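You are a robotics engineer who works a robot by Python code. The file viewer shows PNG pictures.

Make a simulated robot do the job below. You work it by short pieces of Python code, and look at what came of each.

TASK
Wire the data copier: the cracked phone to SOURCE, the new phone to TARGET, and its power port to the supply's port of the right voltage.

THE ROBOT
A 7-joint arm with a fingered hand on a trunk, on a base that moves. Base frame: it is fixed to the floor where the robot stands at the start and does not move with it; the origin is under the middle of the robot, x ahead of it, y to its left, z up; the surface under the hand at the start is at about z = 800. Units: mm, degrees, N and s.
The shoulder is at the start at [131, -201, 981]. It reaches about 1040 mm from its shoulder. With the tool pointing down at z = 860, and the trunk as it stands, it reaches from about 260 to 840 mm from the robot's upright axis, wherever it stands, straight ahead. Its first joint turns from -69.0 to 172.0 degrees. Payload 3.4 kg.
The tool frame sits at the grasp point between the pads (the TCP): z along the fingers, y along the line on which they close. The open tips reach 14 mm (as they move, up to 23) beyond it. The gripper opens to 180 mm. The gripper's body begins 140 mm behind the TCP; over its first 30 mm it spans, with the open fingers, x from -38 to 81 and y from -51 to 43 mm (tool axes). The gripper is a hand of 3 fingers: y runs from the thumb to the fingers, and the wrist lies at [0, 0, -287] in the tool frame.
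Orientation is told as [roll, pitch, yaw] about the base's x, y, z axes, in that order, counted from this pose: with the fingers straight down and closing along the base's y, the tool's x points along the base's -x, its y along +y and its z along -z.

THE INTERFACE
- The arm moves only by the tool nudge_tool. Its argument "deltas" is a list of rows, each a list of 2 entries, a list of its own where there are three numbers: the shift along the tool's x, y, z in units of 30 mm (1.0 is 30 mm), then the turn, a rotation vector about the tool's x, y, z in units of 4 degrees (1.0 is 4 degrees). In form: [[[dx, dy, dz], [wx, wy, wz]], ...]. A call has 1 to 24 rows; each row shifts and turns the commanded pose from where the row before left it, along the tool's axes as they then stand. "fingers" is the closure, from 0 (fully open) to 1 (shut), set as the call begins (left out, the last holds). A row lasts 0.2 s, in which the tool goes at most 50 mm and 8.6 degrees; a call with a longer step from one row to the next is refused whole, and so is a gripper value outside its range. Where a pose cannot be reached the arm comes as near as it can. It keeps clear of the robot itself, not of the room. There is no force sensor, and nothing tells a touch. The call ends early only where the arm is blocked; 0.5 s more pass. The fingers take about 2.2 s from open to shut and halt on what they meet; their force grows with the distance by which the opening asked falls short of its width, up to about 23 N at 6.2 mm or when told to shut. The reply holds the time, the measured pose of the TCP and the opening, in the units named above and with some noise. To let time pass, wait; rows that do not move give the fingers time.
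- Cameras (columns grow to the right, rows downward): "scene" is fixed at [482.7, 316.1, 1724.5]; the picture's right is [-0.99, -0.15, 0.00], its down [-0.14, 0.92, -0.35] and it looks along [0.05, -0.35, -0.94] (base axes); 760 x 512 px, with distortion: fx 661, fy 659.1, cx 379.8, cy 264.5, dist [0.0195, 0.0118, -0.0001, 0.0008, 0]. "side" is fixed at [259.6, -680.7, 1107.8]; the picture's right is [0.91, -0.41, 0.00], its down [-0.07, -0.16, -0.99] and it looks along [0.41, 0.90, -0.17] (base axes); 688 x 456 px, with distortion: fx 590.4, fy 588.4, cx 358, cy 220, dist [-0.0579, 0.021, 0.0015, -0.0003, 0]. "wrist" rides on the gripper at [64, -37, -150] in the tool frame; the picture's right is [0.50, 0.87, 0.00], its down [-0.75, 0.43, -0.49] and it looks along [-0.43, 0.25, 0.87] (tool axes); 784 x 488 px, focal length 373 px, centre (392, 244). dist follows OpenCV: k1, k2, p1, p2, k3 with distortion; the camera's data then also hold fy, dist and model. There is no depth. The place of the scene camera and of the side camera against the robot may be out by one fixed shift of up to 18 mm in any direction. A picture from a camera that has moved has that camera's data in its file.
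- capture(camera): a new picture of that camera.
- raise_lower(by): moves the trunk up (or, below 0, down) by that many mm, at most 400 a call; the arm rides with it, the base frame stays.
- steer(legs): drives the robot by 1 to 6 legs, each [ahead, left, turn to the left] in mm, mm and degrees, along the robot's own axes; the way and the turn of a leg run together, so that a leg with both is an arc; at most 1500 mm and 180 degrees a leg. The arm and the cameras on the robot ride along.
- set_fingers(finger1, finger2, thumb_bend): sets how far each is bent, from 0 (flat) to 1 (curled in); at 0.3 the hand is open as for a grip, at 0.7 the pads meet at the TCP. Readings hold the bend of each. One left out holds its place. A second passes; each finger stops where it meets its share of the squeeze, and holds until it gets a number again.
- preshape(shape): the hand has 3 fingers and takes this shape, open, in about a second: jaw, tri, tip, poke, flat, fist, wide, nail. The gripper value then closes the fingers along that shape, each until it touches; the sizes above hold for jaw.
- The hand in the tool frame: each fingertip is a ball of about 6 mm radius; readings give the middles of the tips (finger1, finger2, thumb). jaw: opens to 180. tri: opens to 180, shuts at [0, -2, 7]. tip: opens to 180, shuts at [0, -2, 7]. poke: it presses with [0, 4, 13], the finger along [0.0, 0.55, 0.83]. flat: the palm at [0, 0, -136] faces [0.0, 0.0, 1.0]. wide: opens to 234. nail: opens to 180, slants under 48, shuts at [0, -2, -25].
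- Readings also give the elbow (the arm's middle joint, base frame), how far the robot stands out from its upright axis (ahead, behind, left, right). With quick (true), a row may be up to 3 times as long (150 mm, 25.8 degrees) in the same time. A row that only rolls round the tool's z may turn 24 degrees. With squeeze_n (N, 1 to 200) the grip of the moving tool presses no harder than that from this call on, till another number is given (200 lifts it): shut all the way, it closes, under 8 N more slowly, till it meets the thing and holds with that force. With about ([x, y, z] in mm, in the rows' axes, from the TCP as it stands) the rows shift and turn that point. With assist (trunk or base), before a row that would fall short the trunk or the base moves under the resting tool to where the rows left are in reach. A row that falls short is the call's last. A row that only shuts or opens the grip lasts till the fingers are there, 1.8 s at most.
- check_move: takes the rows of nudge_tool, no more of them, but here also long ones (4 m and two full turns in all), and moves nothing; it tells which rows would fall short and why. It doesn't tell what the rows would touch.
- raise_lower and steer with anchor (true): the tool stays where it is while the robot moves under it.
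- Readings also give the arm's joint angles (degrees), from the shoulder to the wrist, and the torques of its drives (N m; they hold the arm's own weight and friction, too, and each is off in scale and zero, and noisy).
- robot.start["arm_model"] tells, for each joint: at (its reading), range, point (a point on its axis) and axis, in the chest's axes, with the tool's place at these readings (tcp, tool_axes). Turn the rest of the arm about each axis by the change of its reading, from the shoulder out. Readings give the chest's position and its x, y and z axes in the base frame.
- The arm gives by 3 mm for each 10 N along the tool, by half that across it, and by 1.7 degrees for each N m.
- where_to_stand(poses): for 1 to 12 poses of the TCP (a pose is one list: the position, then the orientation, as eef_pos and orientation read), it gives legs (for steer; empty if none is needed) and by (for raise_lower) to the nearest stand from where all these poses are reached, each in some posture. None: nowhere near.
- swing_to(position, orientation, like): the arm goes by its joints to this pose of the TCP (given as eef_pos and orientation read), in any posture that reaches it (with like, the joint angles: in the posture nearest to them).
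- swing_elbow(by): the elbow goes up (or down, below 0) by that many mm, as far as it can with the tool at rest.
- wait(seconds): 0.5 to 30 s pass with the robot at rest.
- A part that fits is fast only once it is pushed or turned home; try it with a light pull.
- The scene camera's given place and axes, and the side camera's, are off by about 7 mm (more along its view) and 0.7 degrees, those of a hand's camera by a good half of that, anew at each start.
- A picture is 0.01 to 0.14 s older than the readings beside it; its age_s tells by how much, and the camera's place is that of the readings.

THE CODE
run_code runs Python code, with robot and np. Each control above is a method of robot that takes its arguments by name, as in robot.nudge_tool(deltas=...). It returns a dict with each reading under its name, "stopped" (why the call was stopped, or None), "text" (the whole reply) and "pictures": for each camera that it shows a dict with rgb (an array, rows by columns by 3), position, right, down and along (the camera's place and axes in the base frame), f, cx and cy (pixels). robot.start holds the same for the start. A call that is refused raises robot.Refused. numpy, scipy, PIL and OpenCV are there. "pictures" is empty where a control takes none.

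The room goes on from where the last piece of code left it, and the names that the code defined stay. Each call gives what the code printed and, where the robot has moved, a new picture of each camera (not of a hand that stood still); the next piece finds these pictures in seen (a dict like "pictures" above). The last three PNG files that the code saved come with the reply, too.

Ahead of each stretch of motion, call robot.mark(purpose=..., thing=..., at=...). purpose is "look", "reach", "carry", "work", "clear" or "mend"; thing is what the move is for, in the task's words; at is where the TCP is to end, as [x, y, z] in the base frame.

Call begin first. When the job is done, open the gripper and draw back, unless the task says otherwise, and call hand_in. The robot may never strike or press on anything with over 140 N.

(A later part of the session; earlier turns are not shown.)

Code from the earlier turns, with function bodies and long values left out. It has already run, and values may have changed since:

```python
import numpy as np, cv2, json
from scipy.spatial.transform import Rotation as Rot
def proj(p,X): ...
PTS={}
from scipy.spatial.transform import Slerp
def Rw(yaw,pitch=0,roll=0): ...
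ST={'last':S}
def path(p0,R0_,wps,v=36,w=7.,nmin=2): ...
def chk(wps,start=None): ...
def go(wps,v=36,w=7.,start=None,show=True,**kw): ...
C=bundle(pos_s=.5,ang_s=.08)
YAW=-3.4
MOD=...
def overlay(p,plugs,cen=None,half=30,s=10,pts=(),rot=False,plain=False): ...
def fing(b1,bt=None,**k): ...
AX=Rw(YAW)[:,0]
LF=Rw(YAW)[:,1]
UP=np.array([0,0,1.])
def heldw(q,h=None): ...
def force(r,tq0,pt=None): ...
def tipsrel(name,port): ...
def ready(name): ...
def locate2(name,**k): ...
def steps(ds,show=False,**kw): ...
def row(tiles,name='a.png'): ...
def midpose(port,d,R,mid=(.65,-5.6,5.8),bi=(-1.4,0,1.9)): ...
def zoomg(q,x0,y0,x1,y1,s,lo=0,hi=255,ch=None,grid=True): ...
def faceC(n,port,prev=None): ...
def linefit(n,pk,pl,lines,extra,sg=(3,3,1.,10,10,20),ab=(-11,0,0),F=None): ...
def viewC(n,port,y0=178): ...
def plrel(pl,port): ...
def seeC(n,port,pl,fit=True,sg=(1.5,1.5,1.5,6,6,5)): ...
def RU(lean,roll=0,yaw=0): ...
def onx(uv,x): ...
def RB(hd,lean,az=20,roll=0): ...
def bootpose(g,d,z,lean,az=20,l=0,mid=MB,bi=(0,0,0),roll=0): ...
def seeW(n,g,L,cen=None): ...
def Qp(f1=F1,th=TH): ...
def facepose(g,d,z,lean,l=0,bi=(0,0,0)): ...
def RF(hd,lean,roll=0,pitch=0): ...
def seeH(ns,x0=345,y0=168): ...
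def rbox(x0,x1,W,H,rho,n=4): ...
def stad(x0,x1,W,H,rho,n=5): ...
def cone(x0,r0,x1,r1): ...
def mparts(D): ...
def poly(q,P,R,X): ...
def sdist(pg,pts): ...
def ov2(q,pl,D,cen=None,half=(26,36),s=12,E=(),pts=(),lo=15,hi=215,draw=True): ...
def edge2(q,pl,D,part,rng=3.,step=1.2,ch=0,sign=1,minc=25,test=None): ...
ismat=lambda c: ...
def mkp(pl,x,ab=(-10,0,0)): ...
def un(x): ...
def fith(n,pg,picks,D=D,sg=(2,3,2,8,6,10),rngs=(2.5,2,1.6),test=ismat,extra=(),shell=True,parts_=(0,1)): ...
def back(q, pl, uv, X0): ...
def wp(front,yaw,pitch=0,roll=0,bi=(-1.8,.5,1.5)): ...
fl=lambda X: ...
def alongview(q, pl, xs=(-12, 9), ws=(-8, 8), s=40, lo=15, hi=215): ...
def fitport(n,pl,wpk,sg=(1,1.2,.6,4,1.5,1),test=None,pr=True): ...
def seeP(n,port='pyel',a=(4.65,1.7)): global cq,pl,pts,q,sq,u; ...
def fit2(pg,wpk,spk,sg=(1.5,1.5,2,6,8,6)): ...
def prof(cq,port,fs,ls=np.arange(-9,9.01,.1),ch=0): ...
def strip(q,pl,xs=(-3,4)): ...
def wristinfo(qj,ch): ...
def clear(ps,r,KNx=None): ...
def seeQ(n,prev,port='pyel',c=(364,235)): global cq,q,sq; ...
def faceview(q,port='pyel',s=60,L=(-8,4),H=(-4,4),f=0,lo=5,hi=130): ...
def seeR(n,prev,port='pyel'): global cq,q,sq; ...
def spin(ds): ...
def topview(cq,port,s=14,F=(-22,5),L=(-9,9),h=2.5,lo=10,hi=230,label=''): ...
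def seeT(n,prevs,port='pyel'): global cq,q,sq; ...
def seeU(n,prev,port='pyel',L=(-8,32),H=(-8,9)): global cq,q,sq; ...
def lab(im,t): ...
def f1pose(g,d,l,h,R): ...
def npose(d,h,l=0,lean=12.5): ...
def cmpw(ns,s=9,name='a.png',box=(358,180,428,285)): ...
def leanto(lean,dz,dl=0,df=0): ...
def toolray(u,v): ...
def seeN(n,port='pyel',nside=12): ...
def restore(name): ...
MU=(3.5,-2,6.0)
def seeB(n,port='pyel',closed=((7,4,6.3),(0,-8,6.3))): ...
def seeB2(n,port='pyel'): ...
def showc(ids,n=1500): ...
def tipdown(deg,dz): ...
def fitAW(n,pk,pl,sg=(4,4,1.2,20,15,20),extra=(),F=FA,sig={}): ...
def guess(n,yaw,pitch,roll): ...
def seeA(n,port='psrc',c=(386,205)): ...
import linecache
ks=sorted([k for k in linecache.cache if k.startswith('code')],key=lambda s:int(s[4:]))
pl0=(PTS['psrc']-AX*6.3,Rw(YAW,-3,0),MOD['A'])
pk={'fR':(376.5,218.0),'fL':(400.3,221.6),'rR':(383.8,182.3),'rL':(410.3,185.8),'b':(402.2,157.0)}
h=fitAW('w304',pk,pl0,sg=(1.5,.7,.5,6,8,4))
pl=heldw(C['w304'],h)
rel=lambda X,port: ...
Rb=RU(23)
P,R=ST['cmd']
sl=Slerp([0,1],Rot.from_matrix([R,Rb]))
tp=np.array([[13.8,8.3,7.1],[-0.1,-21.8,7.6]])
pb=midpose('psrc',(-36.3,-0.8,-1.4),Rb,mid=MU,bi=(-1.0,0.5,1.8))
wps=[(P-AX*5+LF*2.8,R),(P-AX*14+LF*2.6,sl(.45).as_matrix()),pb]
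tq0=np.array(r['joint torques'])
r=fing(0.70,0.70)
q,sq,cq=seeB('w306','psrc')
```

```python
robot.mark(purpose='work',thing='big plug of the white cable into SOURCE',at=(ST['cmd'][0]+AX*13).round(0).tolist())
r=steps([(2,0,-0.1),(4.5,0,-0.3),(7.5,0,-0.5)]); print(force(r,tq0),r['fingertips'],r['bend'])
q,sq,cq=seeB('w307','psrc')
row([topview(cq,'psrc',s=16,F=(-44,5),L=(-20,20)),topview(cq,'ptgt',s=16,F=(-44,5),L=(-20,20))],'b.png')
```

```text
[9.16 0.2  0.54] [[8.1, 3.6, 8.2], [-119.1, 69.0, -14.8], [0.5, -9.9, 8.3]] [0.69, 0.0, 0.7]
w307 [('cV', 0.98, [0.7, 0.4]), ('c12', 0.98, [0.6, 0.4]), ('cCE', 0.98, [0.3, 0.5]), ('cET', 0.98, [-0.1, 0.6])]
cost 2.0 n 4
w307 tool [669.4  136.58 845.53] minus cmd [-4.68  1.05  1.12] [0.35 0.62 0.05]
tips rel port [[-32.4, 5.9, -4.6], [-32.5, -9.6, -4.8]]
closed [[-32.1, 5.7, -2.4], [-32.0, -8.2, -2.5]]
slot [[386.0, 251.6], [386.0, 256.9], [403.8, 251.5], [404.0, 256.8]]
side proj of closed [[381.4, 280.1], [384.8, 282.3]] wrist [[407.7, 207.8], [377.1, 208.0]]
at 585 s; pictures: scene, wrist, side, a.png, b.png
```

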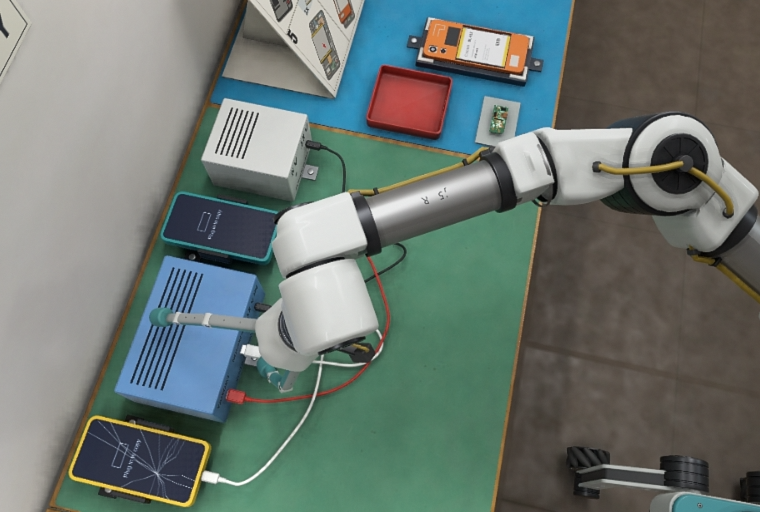

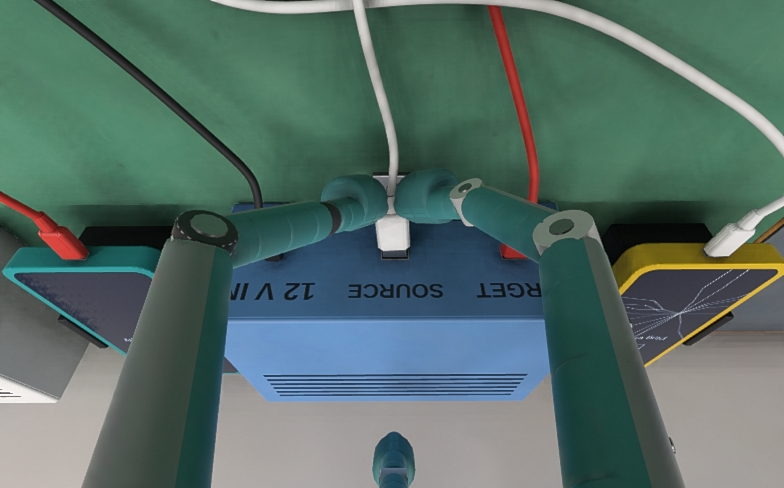

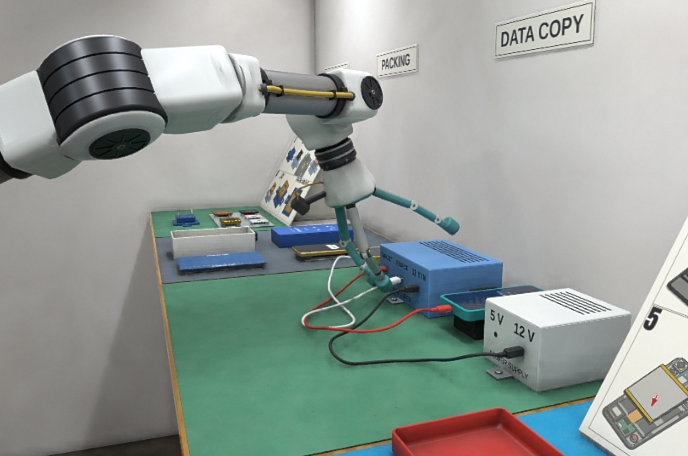

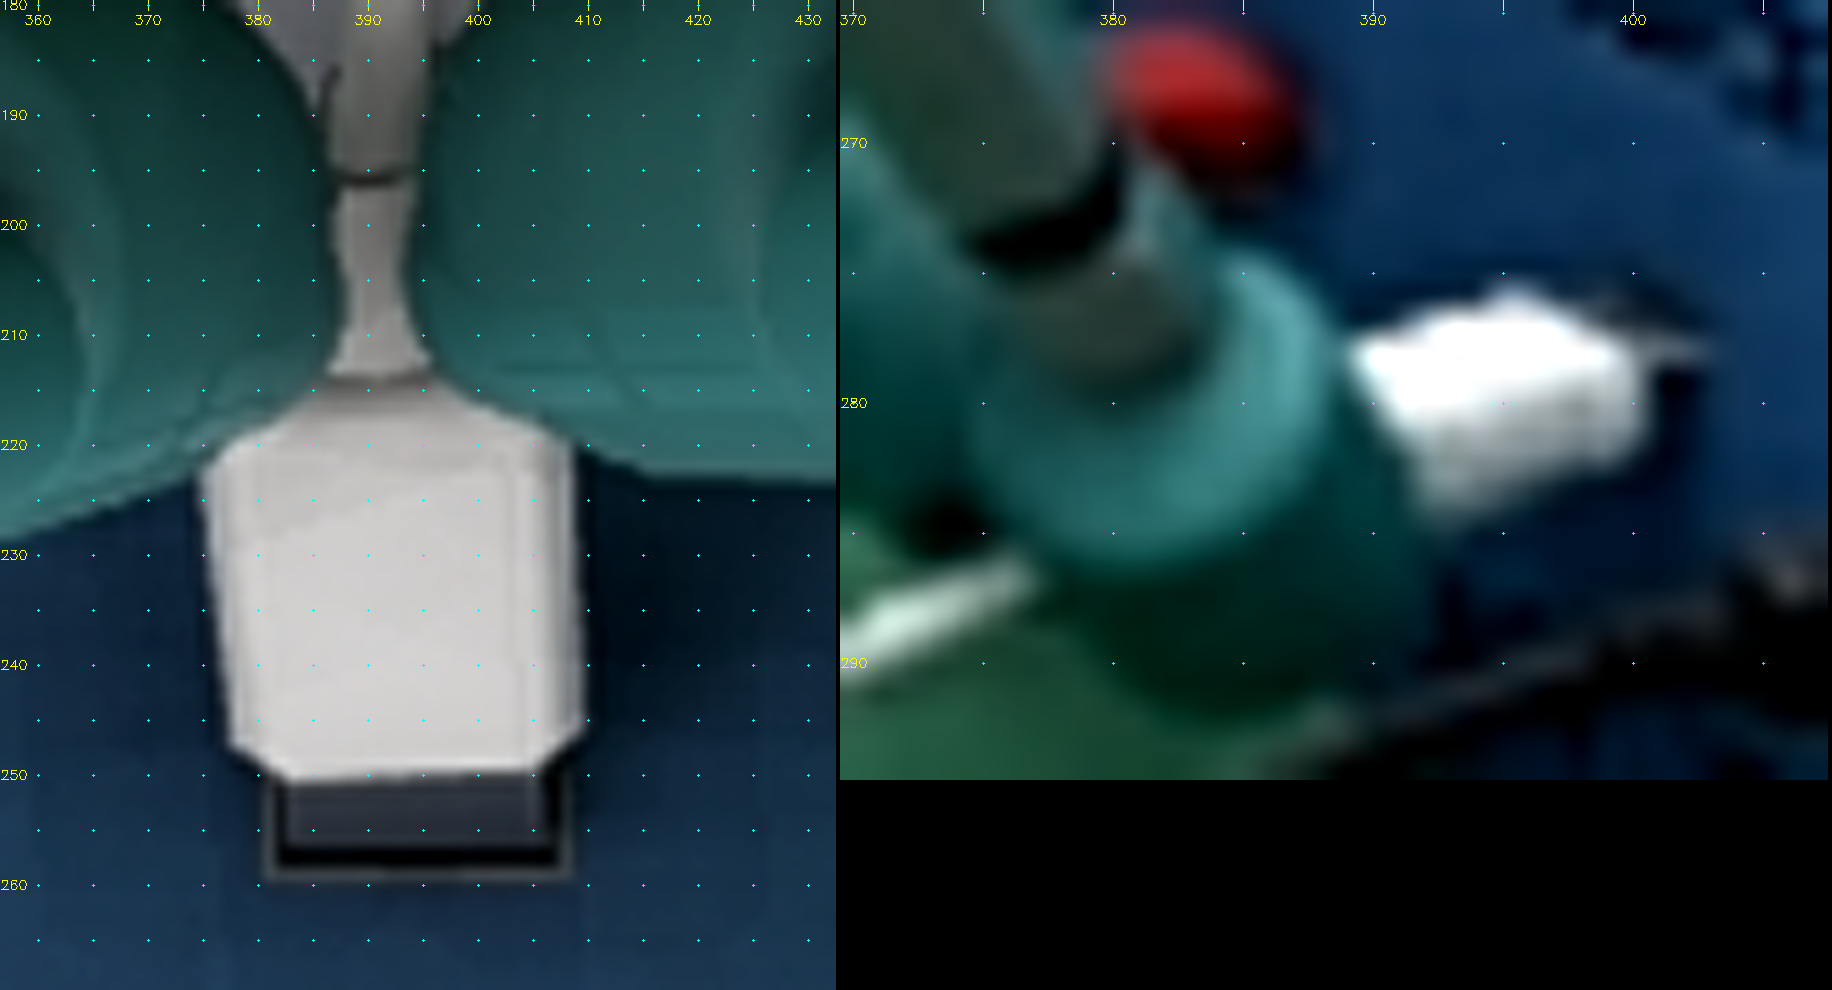

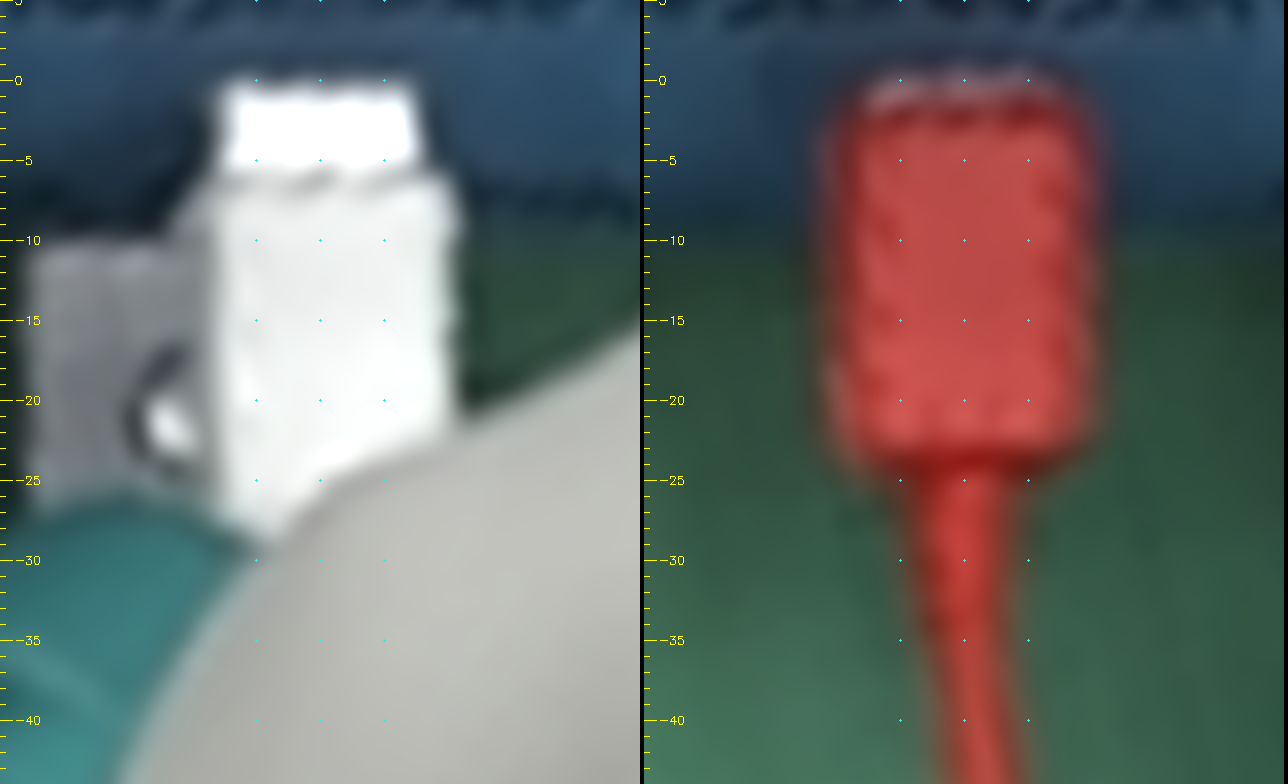

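```python
r=steps([(-0.3,0.5,1.5),(-0.4,1.0,3.0),(-0.2,1.4,4.4)]); print(force(r,tq0),r['fingertips'],r['bend'])
q,sq,cq=seeB('w308','psrc')
row([topview(cq,'psrc',s=16,F=(-44,5),L=(-20,20))],'b.png')
```

```text
[ 9.27 -0.9   1.34] [[5.9, 6.1, 8.2], [-119.1, 69.0, -14.8], [-0.3, -6.8, 7.8]] [0.69, 0.0, 0.7]
w308 [('cV', 0.98, [-0.2, 0.2]), ('c12', 0.98, [-0.2, 0.2]), ('cCE', 0.98, [-0.3, 0.4]), ('cET', 0.97, [-0.2, 0.8])]
cost 2.7 n 4
w308 tool [668.49 137.71 848.77] minus cmd [-5.47  0.77 -0.03] [0.42 0.72 0.25]
tips rel port [[-30.5, 8.1, -0.1], [-31.6, -6.2, -0.3]]
closed [[-33.1, 6.8, 0.8], [-33.0, -7.1, 0.8]]
slot [[383.8, 247.9], [383.8, 253.0], [401.4, 247.8], [401.5, 253.0]]
side proj of closed [[380.6, 278.0], [384.0, 280.2]] wrist [[407.7, 207.8], [377.1, 208.0]]
at 586 s; pictures: scene, wrist, side, a.png, b.png
```

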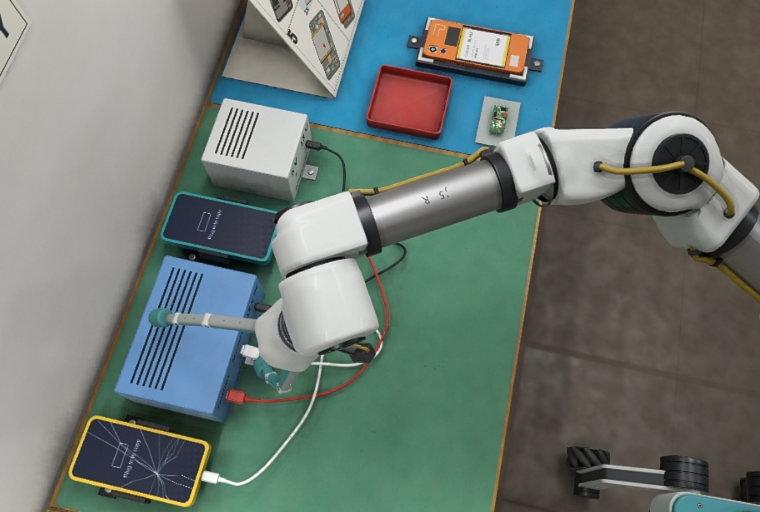

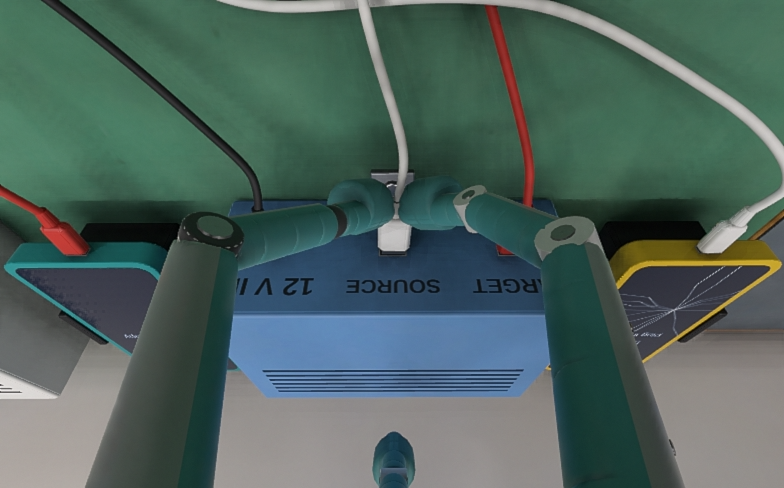

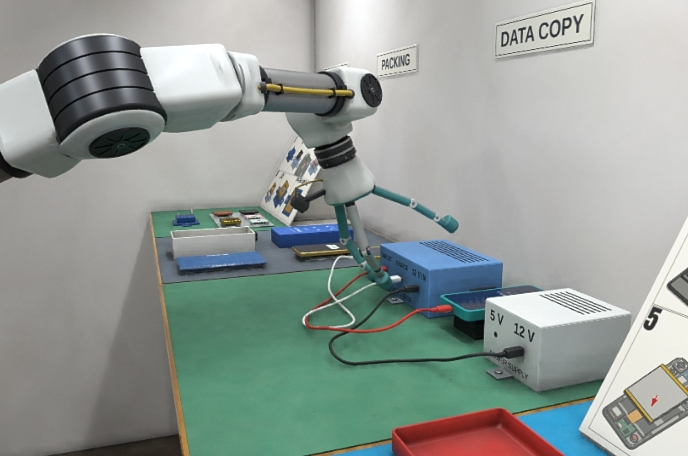

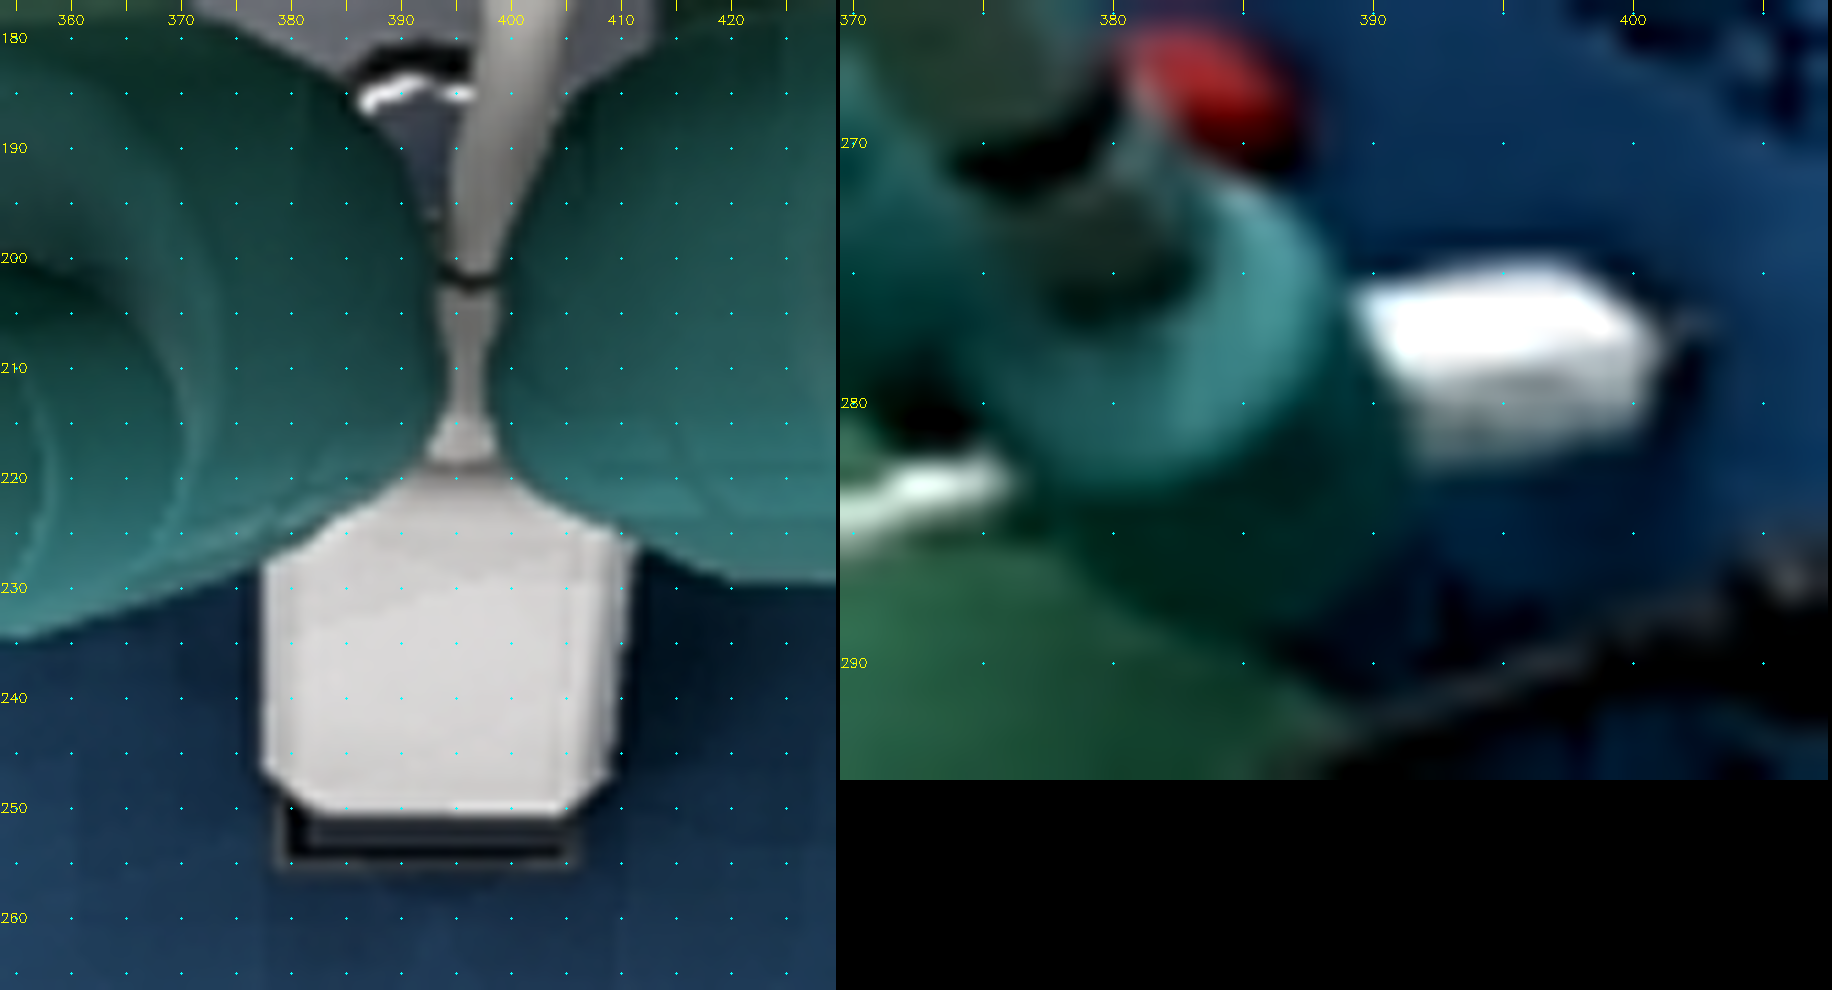

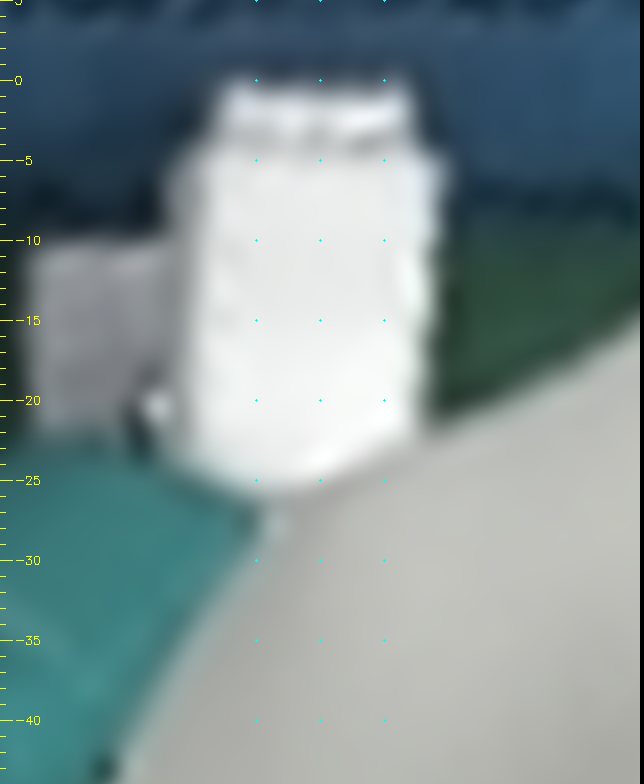

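```python
r=steps([(2,-0.2,0),(4.2,-0.4,0.1),(6.5,-0.5,0.2)]); print(force(r,tq0),r['fingertips'],r['bend'])
q,sq,cq=seeB('w309','psrc')
row([topview(cq,'psrc',s=16,F=(-44,5),L=(-20,20)),topview(cq,'ptgt',s=16,F=(-44,5),L=(-20,20))],'b.png')
```

```text
[13.58 -2.95  0.41] [[9.2, 1.0, 7.5], [-119.1, 69.0, -14.8], [0.1, -10.0, 7.1]] [0.69, 0.0, 0.68]
w309 [('cV', 0.98, [0.3, 0.7]), ('c12', 0.98, [0.2, 0.5]), ('cCE', 0.97, [-0.1, 0.7]), ('cET', 0.97, [-0.3, 0.8])]
cost 1.7 n 4
w309 tool [674.72 138.4  851.8 ] minus cmd [-5.7   2.35  2.79] [0.49 0.78 0.11]
tips rel port [[-29.6, 6.4, 1.5], [-27.5, -7.7, 2.6]]
closed [[-26.9, 7.9, 3.9], [-26.8, -6.0, 3.8]]
slot [[381.7, 236.1], [381.6, 241.2], [399.6, 236.0], [399.7, 241.1]]
side proj of closed [[383.8, 275.7], [387.3, 277.9]] wrist [[407.7, 207.8], [377.1, 208.0]]
at 587 s; pictures: scene, wrist, side, a.png, b.png
```

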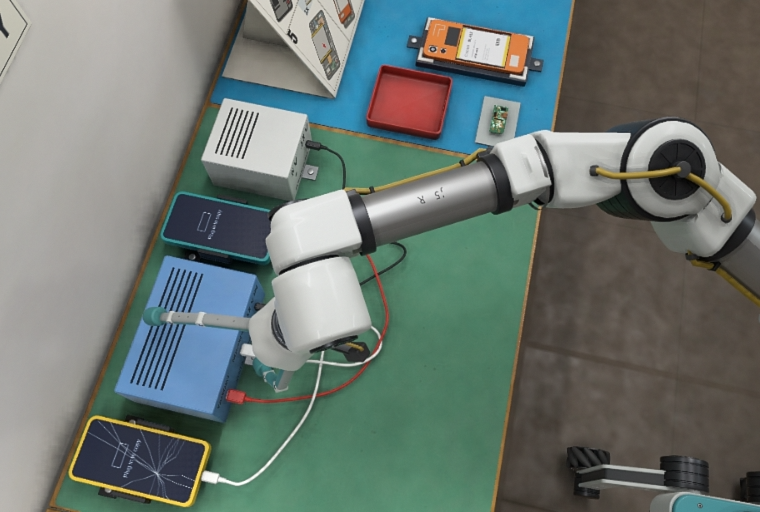

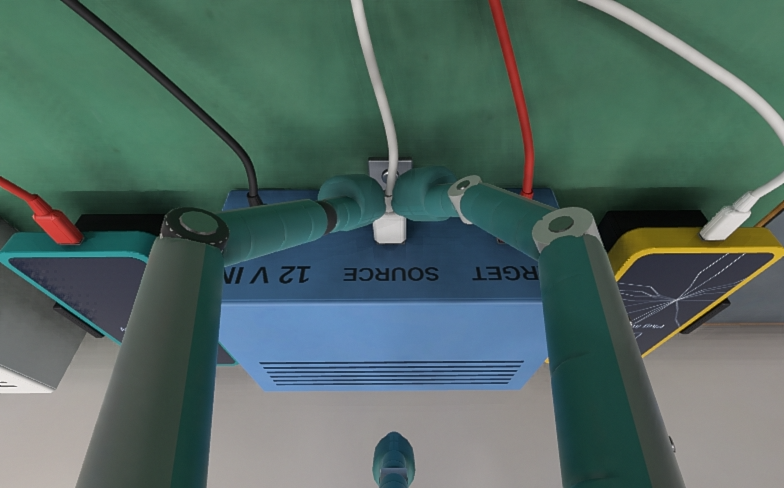

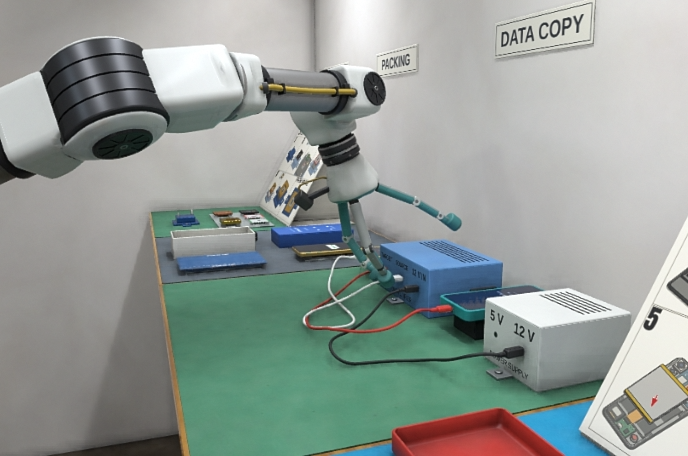

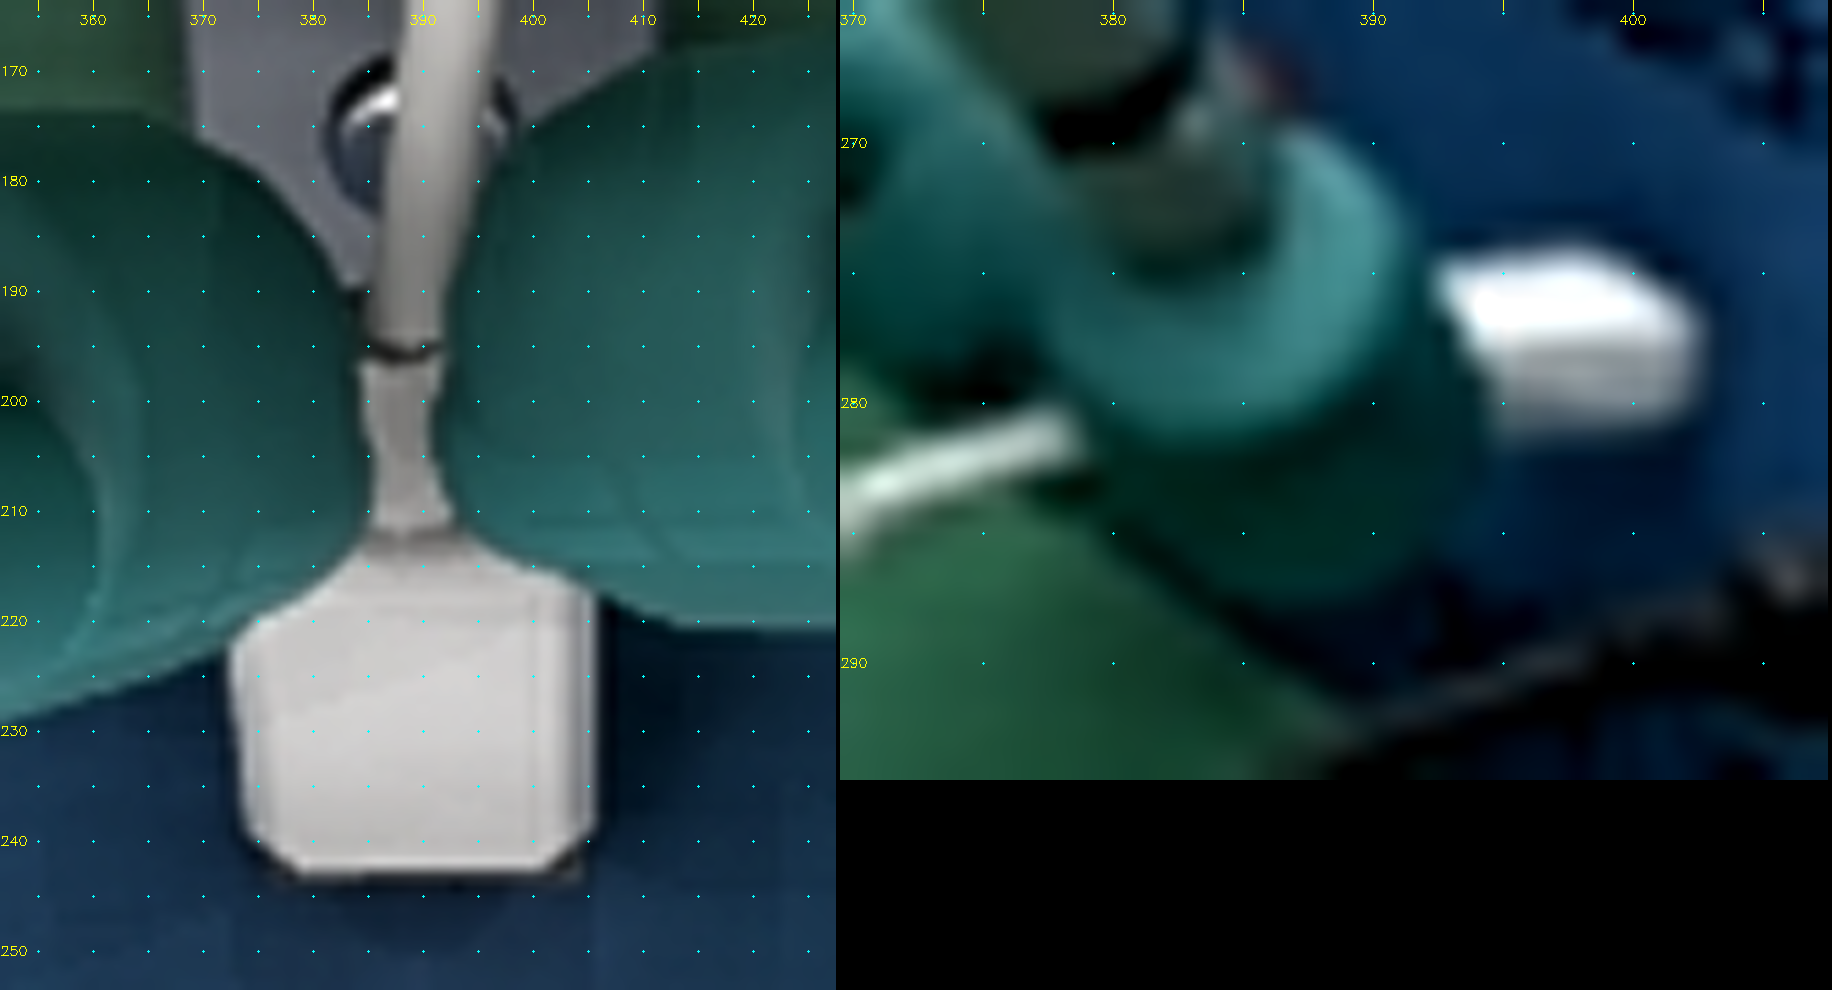

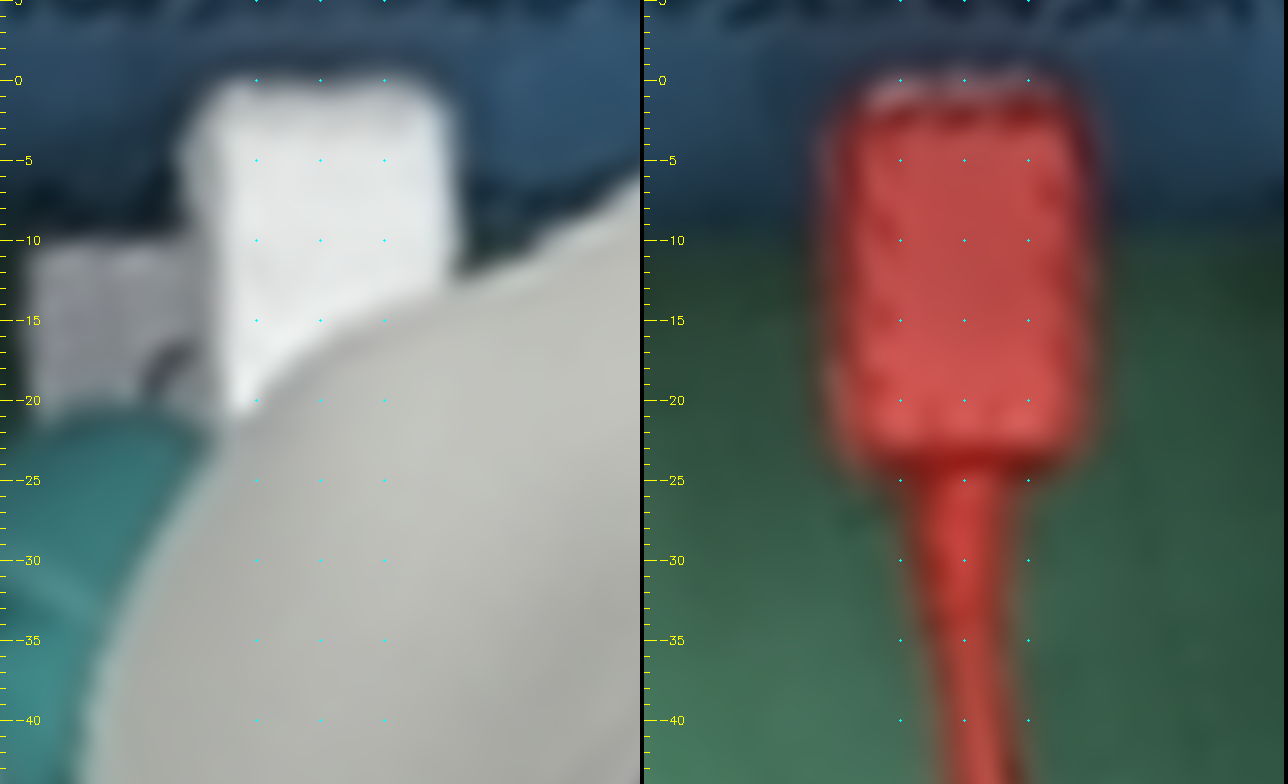

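```python
r=steps([(1.2,0.2,-1.0),(2.4,0.4,-1.8),(3.6,0.5,-2.1)]); print(force(r,tq0),r['fingertips'],r['bend'])
q,sq,cq=seeB('w310','psrc')
row([topview(cq,'psrc',s=16,F=(-30,5),L=(-14,14)),topview(cq,'ptgt',s=16,F=(-30,5),L=(-14,14))],'b.png')
row([lab(faceview(C[n],p,s=24,L=(-10,10),H=(-6,7),lo=0,hi=200),n) for n,p in (('w309','psrc'),('w310','psrc'),('w113','ptgt'),('w305','ptgt'))],'c.png')
```

```text
[23.35 -0.03 -1.42] [[7.9, 3.0, 8.9], [-119.1, 69.0, -14.8], [-0.3, -8.2, 8.0]] [0.69, 0.0, 0.7]
w310 [('cV', 0.98, [-0.9, -0.7]), ('c12', 0.98, [-0.9, -0.8]), ('cCE', 0.98, [-1.1, -0.7]), ('cET', 0.97, [-1.0, -0.4])]
cost 2.8 n 4
w310 tool [674.09 137.93 850.88] minus cmd [-9.95  1.59  3.97] [0.43 0.98 0.09]
tips rel port [[-27.8, 7.0, 0.1], [-26.7, -6.9, 1.4]]
closed [[-27.6, 7.4, 2.9], [-27.5, -6.5, 2.9]]
slot [[382.7, 238.4], [382.7, 243.5], [400.6, 238.3], [400.7, 243.4]]
side proj of closed [[383.6, 276.4], [387.0, 278.5]] wrist [[407.7, 207.8], [377.1, 208.0]]
at 589 s; pictures: scene, wrist, side, a.png, b.png, c.png
```

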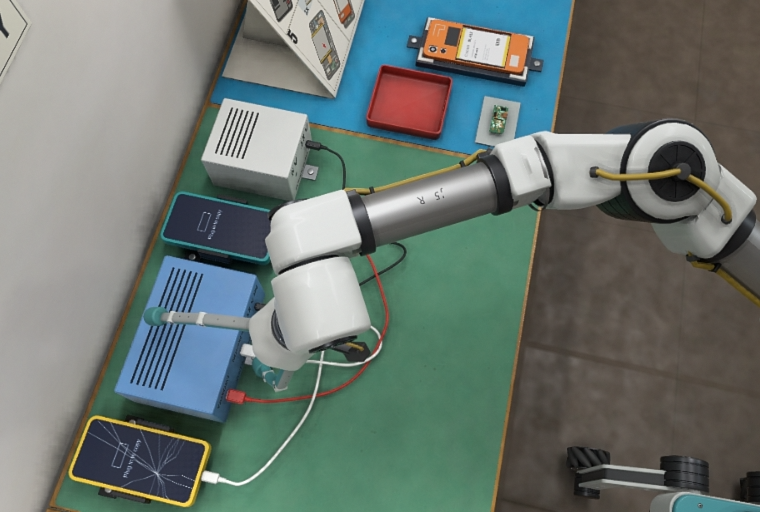

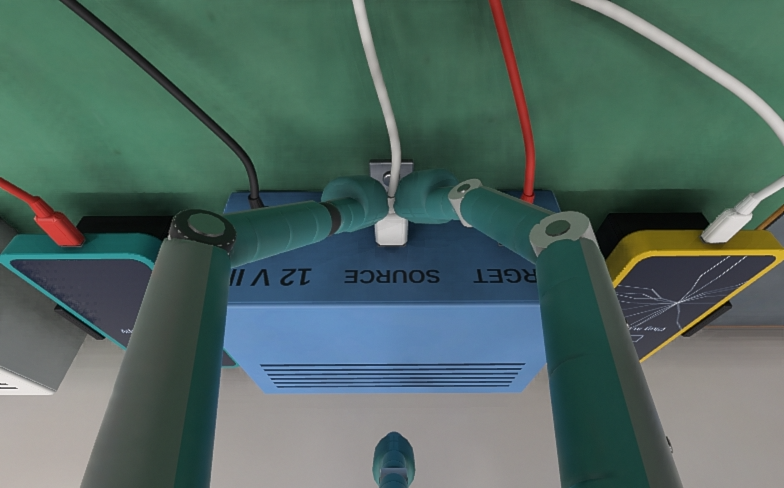

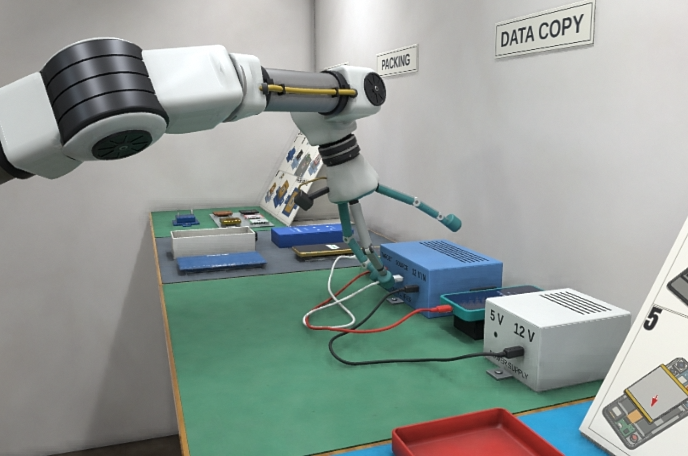

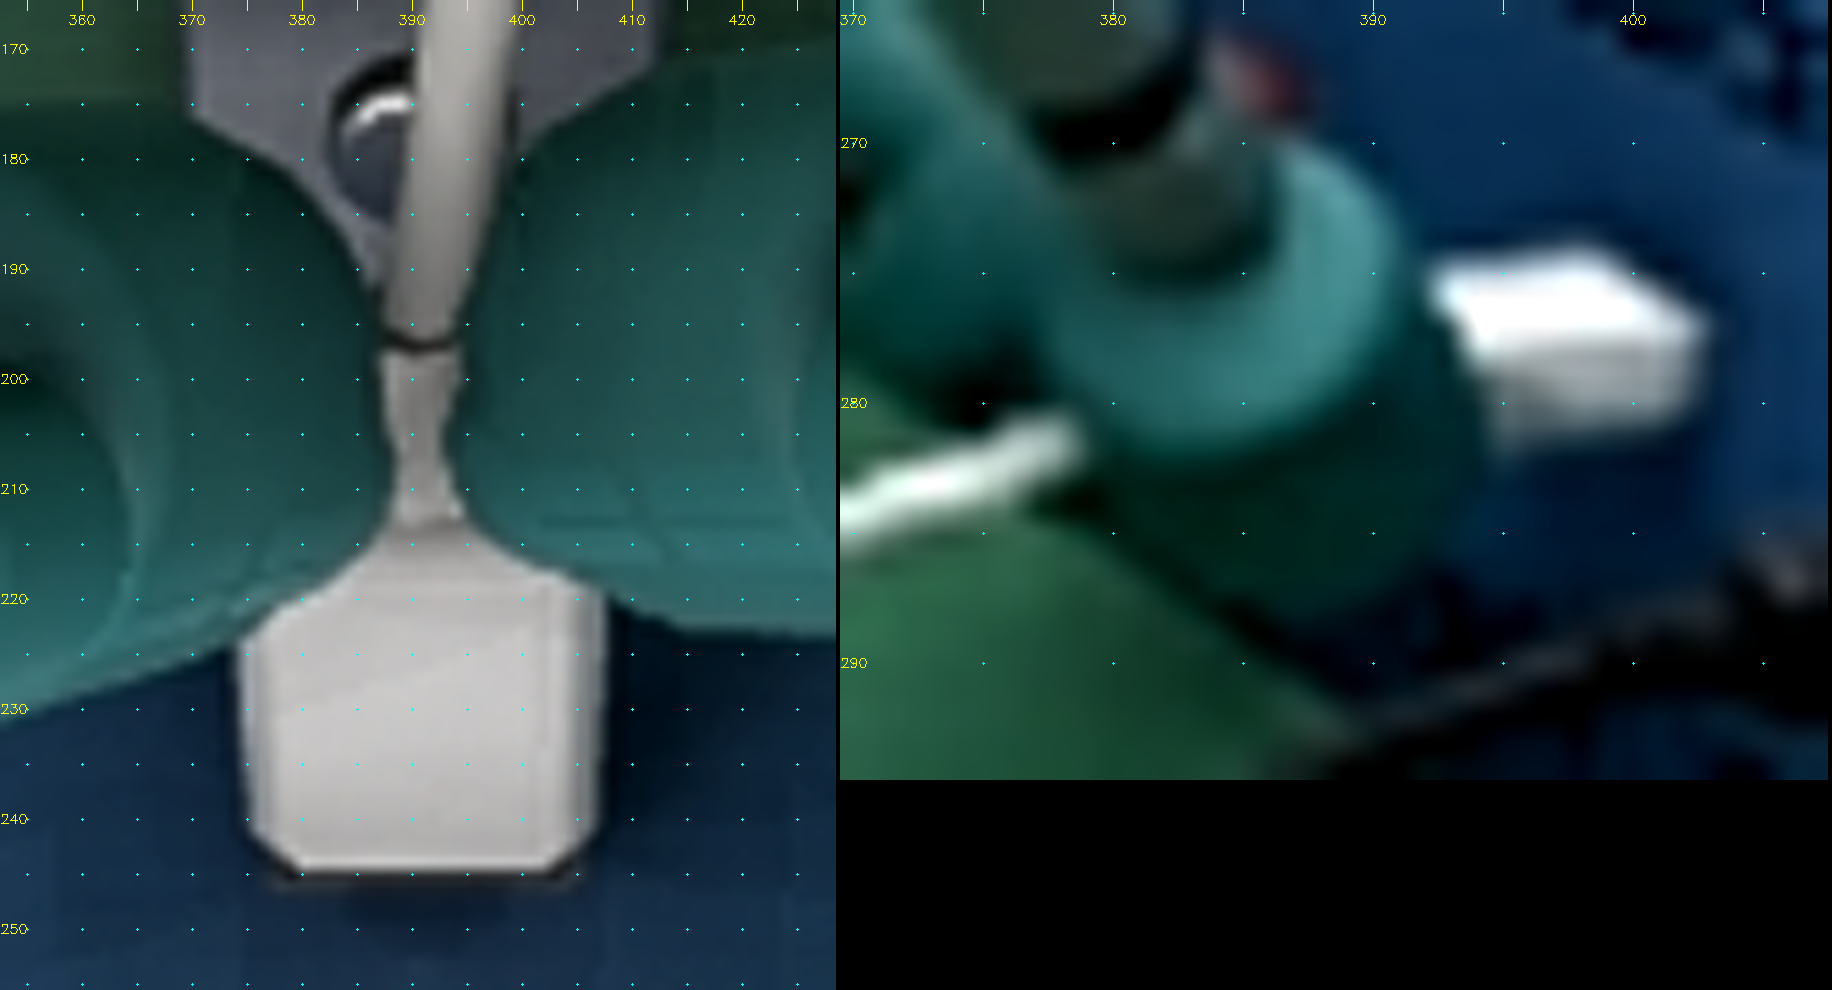

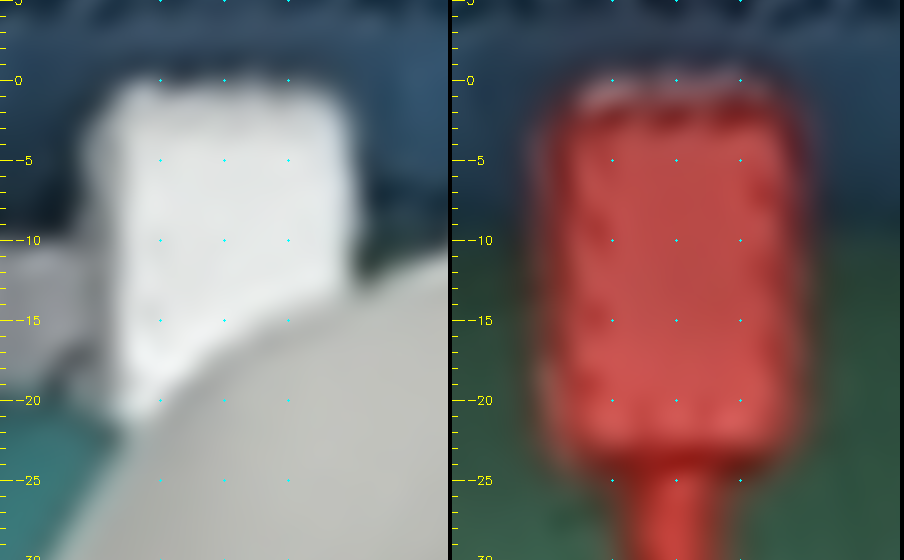

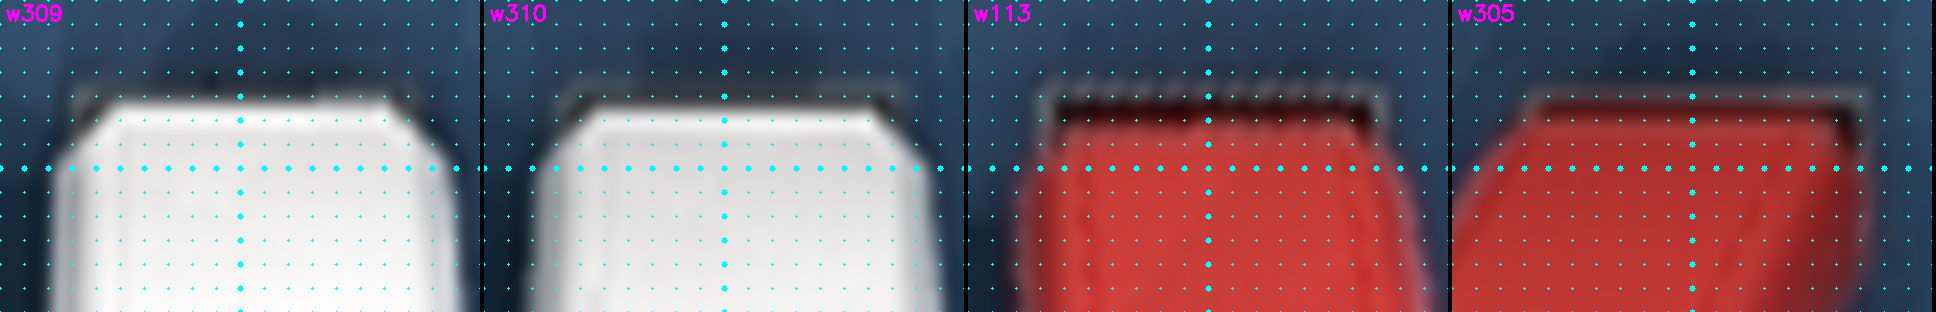

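```python
P,R=ST['cmd']; P1=P-AX*12.0+UP*1.0
Rf=RU(14,yaw=12)
wl=[(P1-AX*6+UP*22,R),(P1-AX*24+UP*62,R)]
wb=[(P1-AX*90+UP*105,Slerp([0,1],Rot.from_matrix([R,Rf]))(.45).as_matrix()),(np.array([480,140,975.]),Rf)]
c=chk([(P1,R)]+wl+wb,ST['cmd']); print(clear([(P1,R)]+wl+wb,ST['last']))
robot.mark(purpose='clear',thing='big plug of the white cable in SOURCE',at=wl[-1][0].round(0).tolist())
r=steps([(-4,0,0.2),(-8.5,0,0.6),(-12,0,1.0)]); print(force(r,tq0))
r=fing(0.625,0.625); print(force(r,tq0))
locate2('w311'); q=C['w311']; sq,cq=ready('w311'); tipsrel('w311','psrc')
row([zoomg(q,340,160,445,270,8,15,240),topview(cq,'psrc',s=16,F=(-44,5),L=(-14,14)),topview(cq,'ptgt',s=16,F=(-44,5),L=(-14,14))])
```

```text
every row is in reach
fingertips at the last pose, as now bent (base frame): [[476.0, 146.0, 968.0], [609.0, 159.0, 1025.0], [479.0, 133.0, 968.0]]
[([143.0, 26.0, -119.0, 62.0, -72.0, 71.0, 155.0], [583.0, 92.0, 1137.0]), ([145.0, 26.0, -119.0, 62.0, -72.0, 73.0, 155.0], [577.0, 92.0, 1159.0]), ([149.0, 27.0, -118.0, 64.0, -71.0, 76.0, 155.0], [559.0, 93.0, 1199.0]), ([154.0, 31.0, -116.0, 71.0, -67.0, 83.0, 152.0], [516.0, 90.0, 1246.0]), ([160.0, 38.0, -113.0, 84.0, -63.0, 90.0, 153.0], [446.0, 85.0, 1271.0])]
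[ 1.12 -0.02 -0.65]
bend [0.62, 0.0, 0.62] tips [[22.1, 11.3, 6.6], [0.2, -25.5, 7.1]] centres 42.83 tq [26.67, -1.7, 7.85, -4.85, 0.49, -0.18, -0.04] None
[ 0.16 -0.16  0.42]
w311 [('cV', 0.98, [-0.9, 0.7]), ('c12', 0.98, [-1.0, 0.6]), ('cCE', 0.97, [-1.1, 0.7]), ('cET', 0.97, [-1.2, 0.7]), ('cAR', 0.95, [-1.3, 0.9])]
cost 2.2 n 5
w311 tool [671.17 138.42 849.46] minus cmd [-0.89  1.37  1.55] [0.36 0.3  0.14]
tips rel port [[-39.0, 21.5, -2.3], [-38.2, -21.3, -2.8]]
at 591 s; pictures: scene, wrist, side, a.png
```

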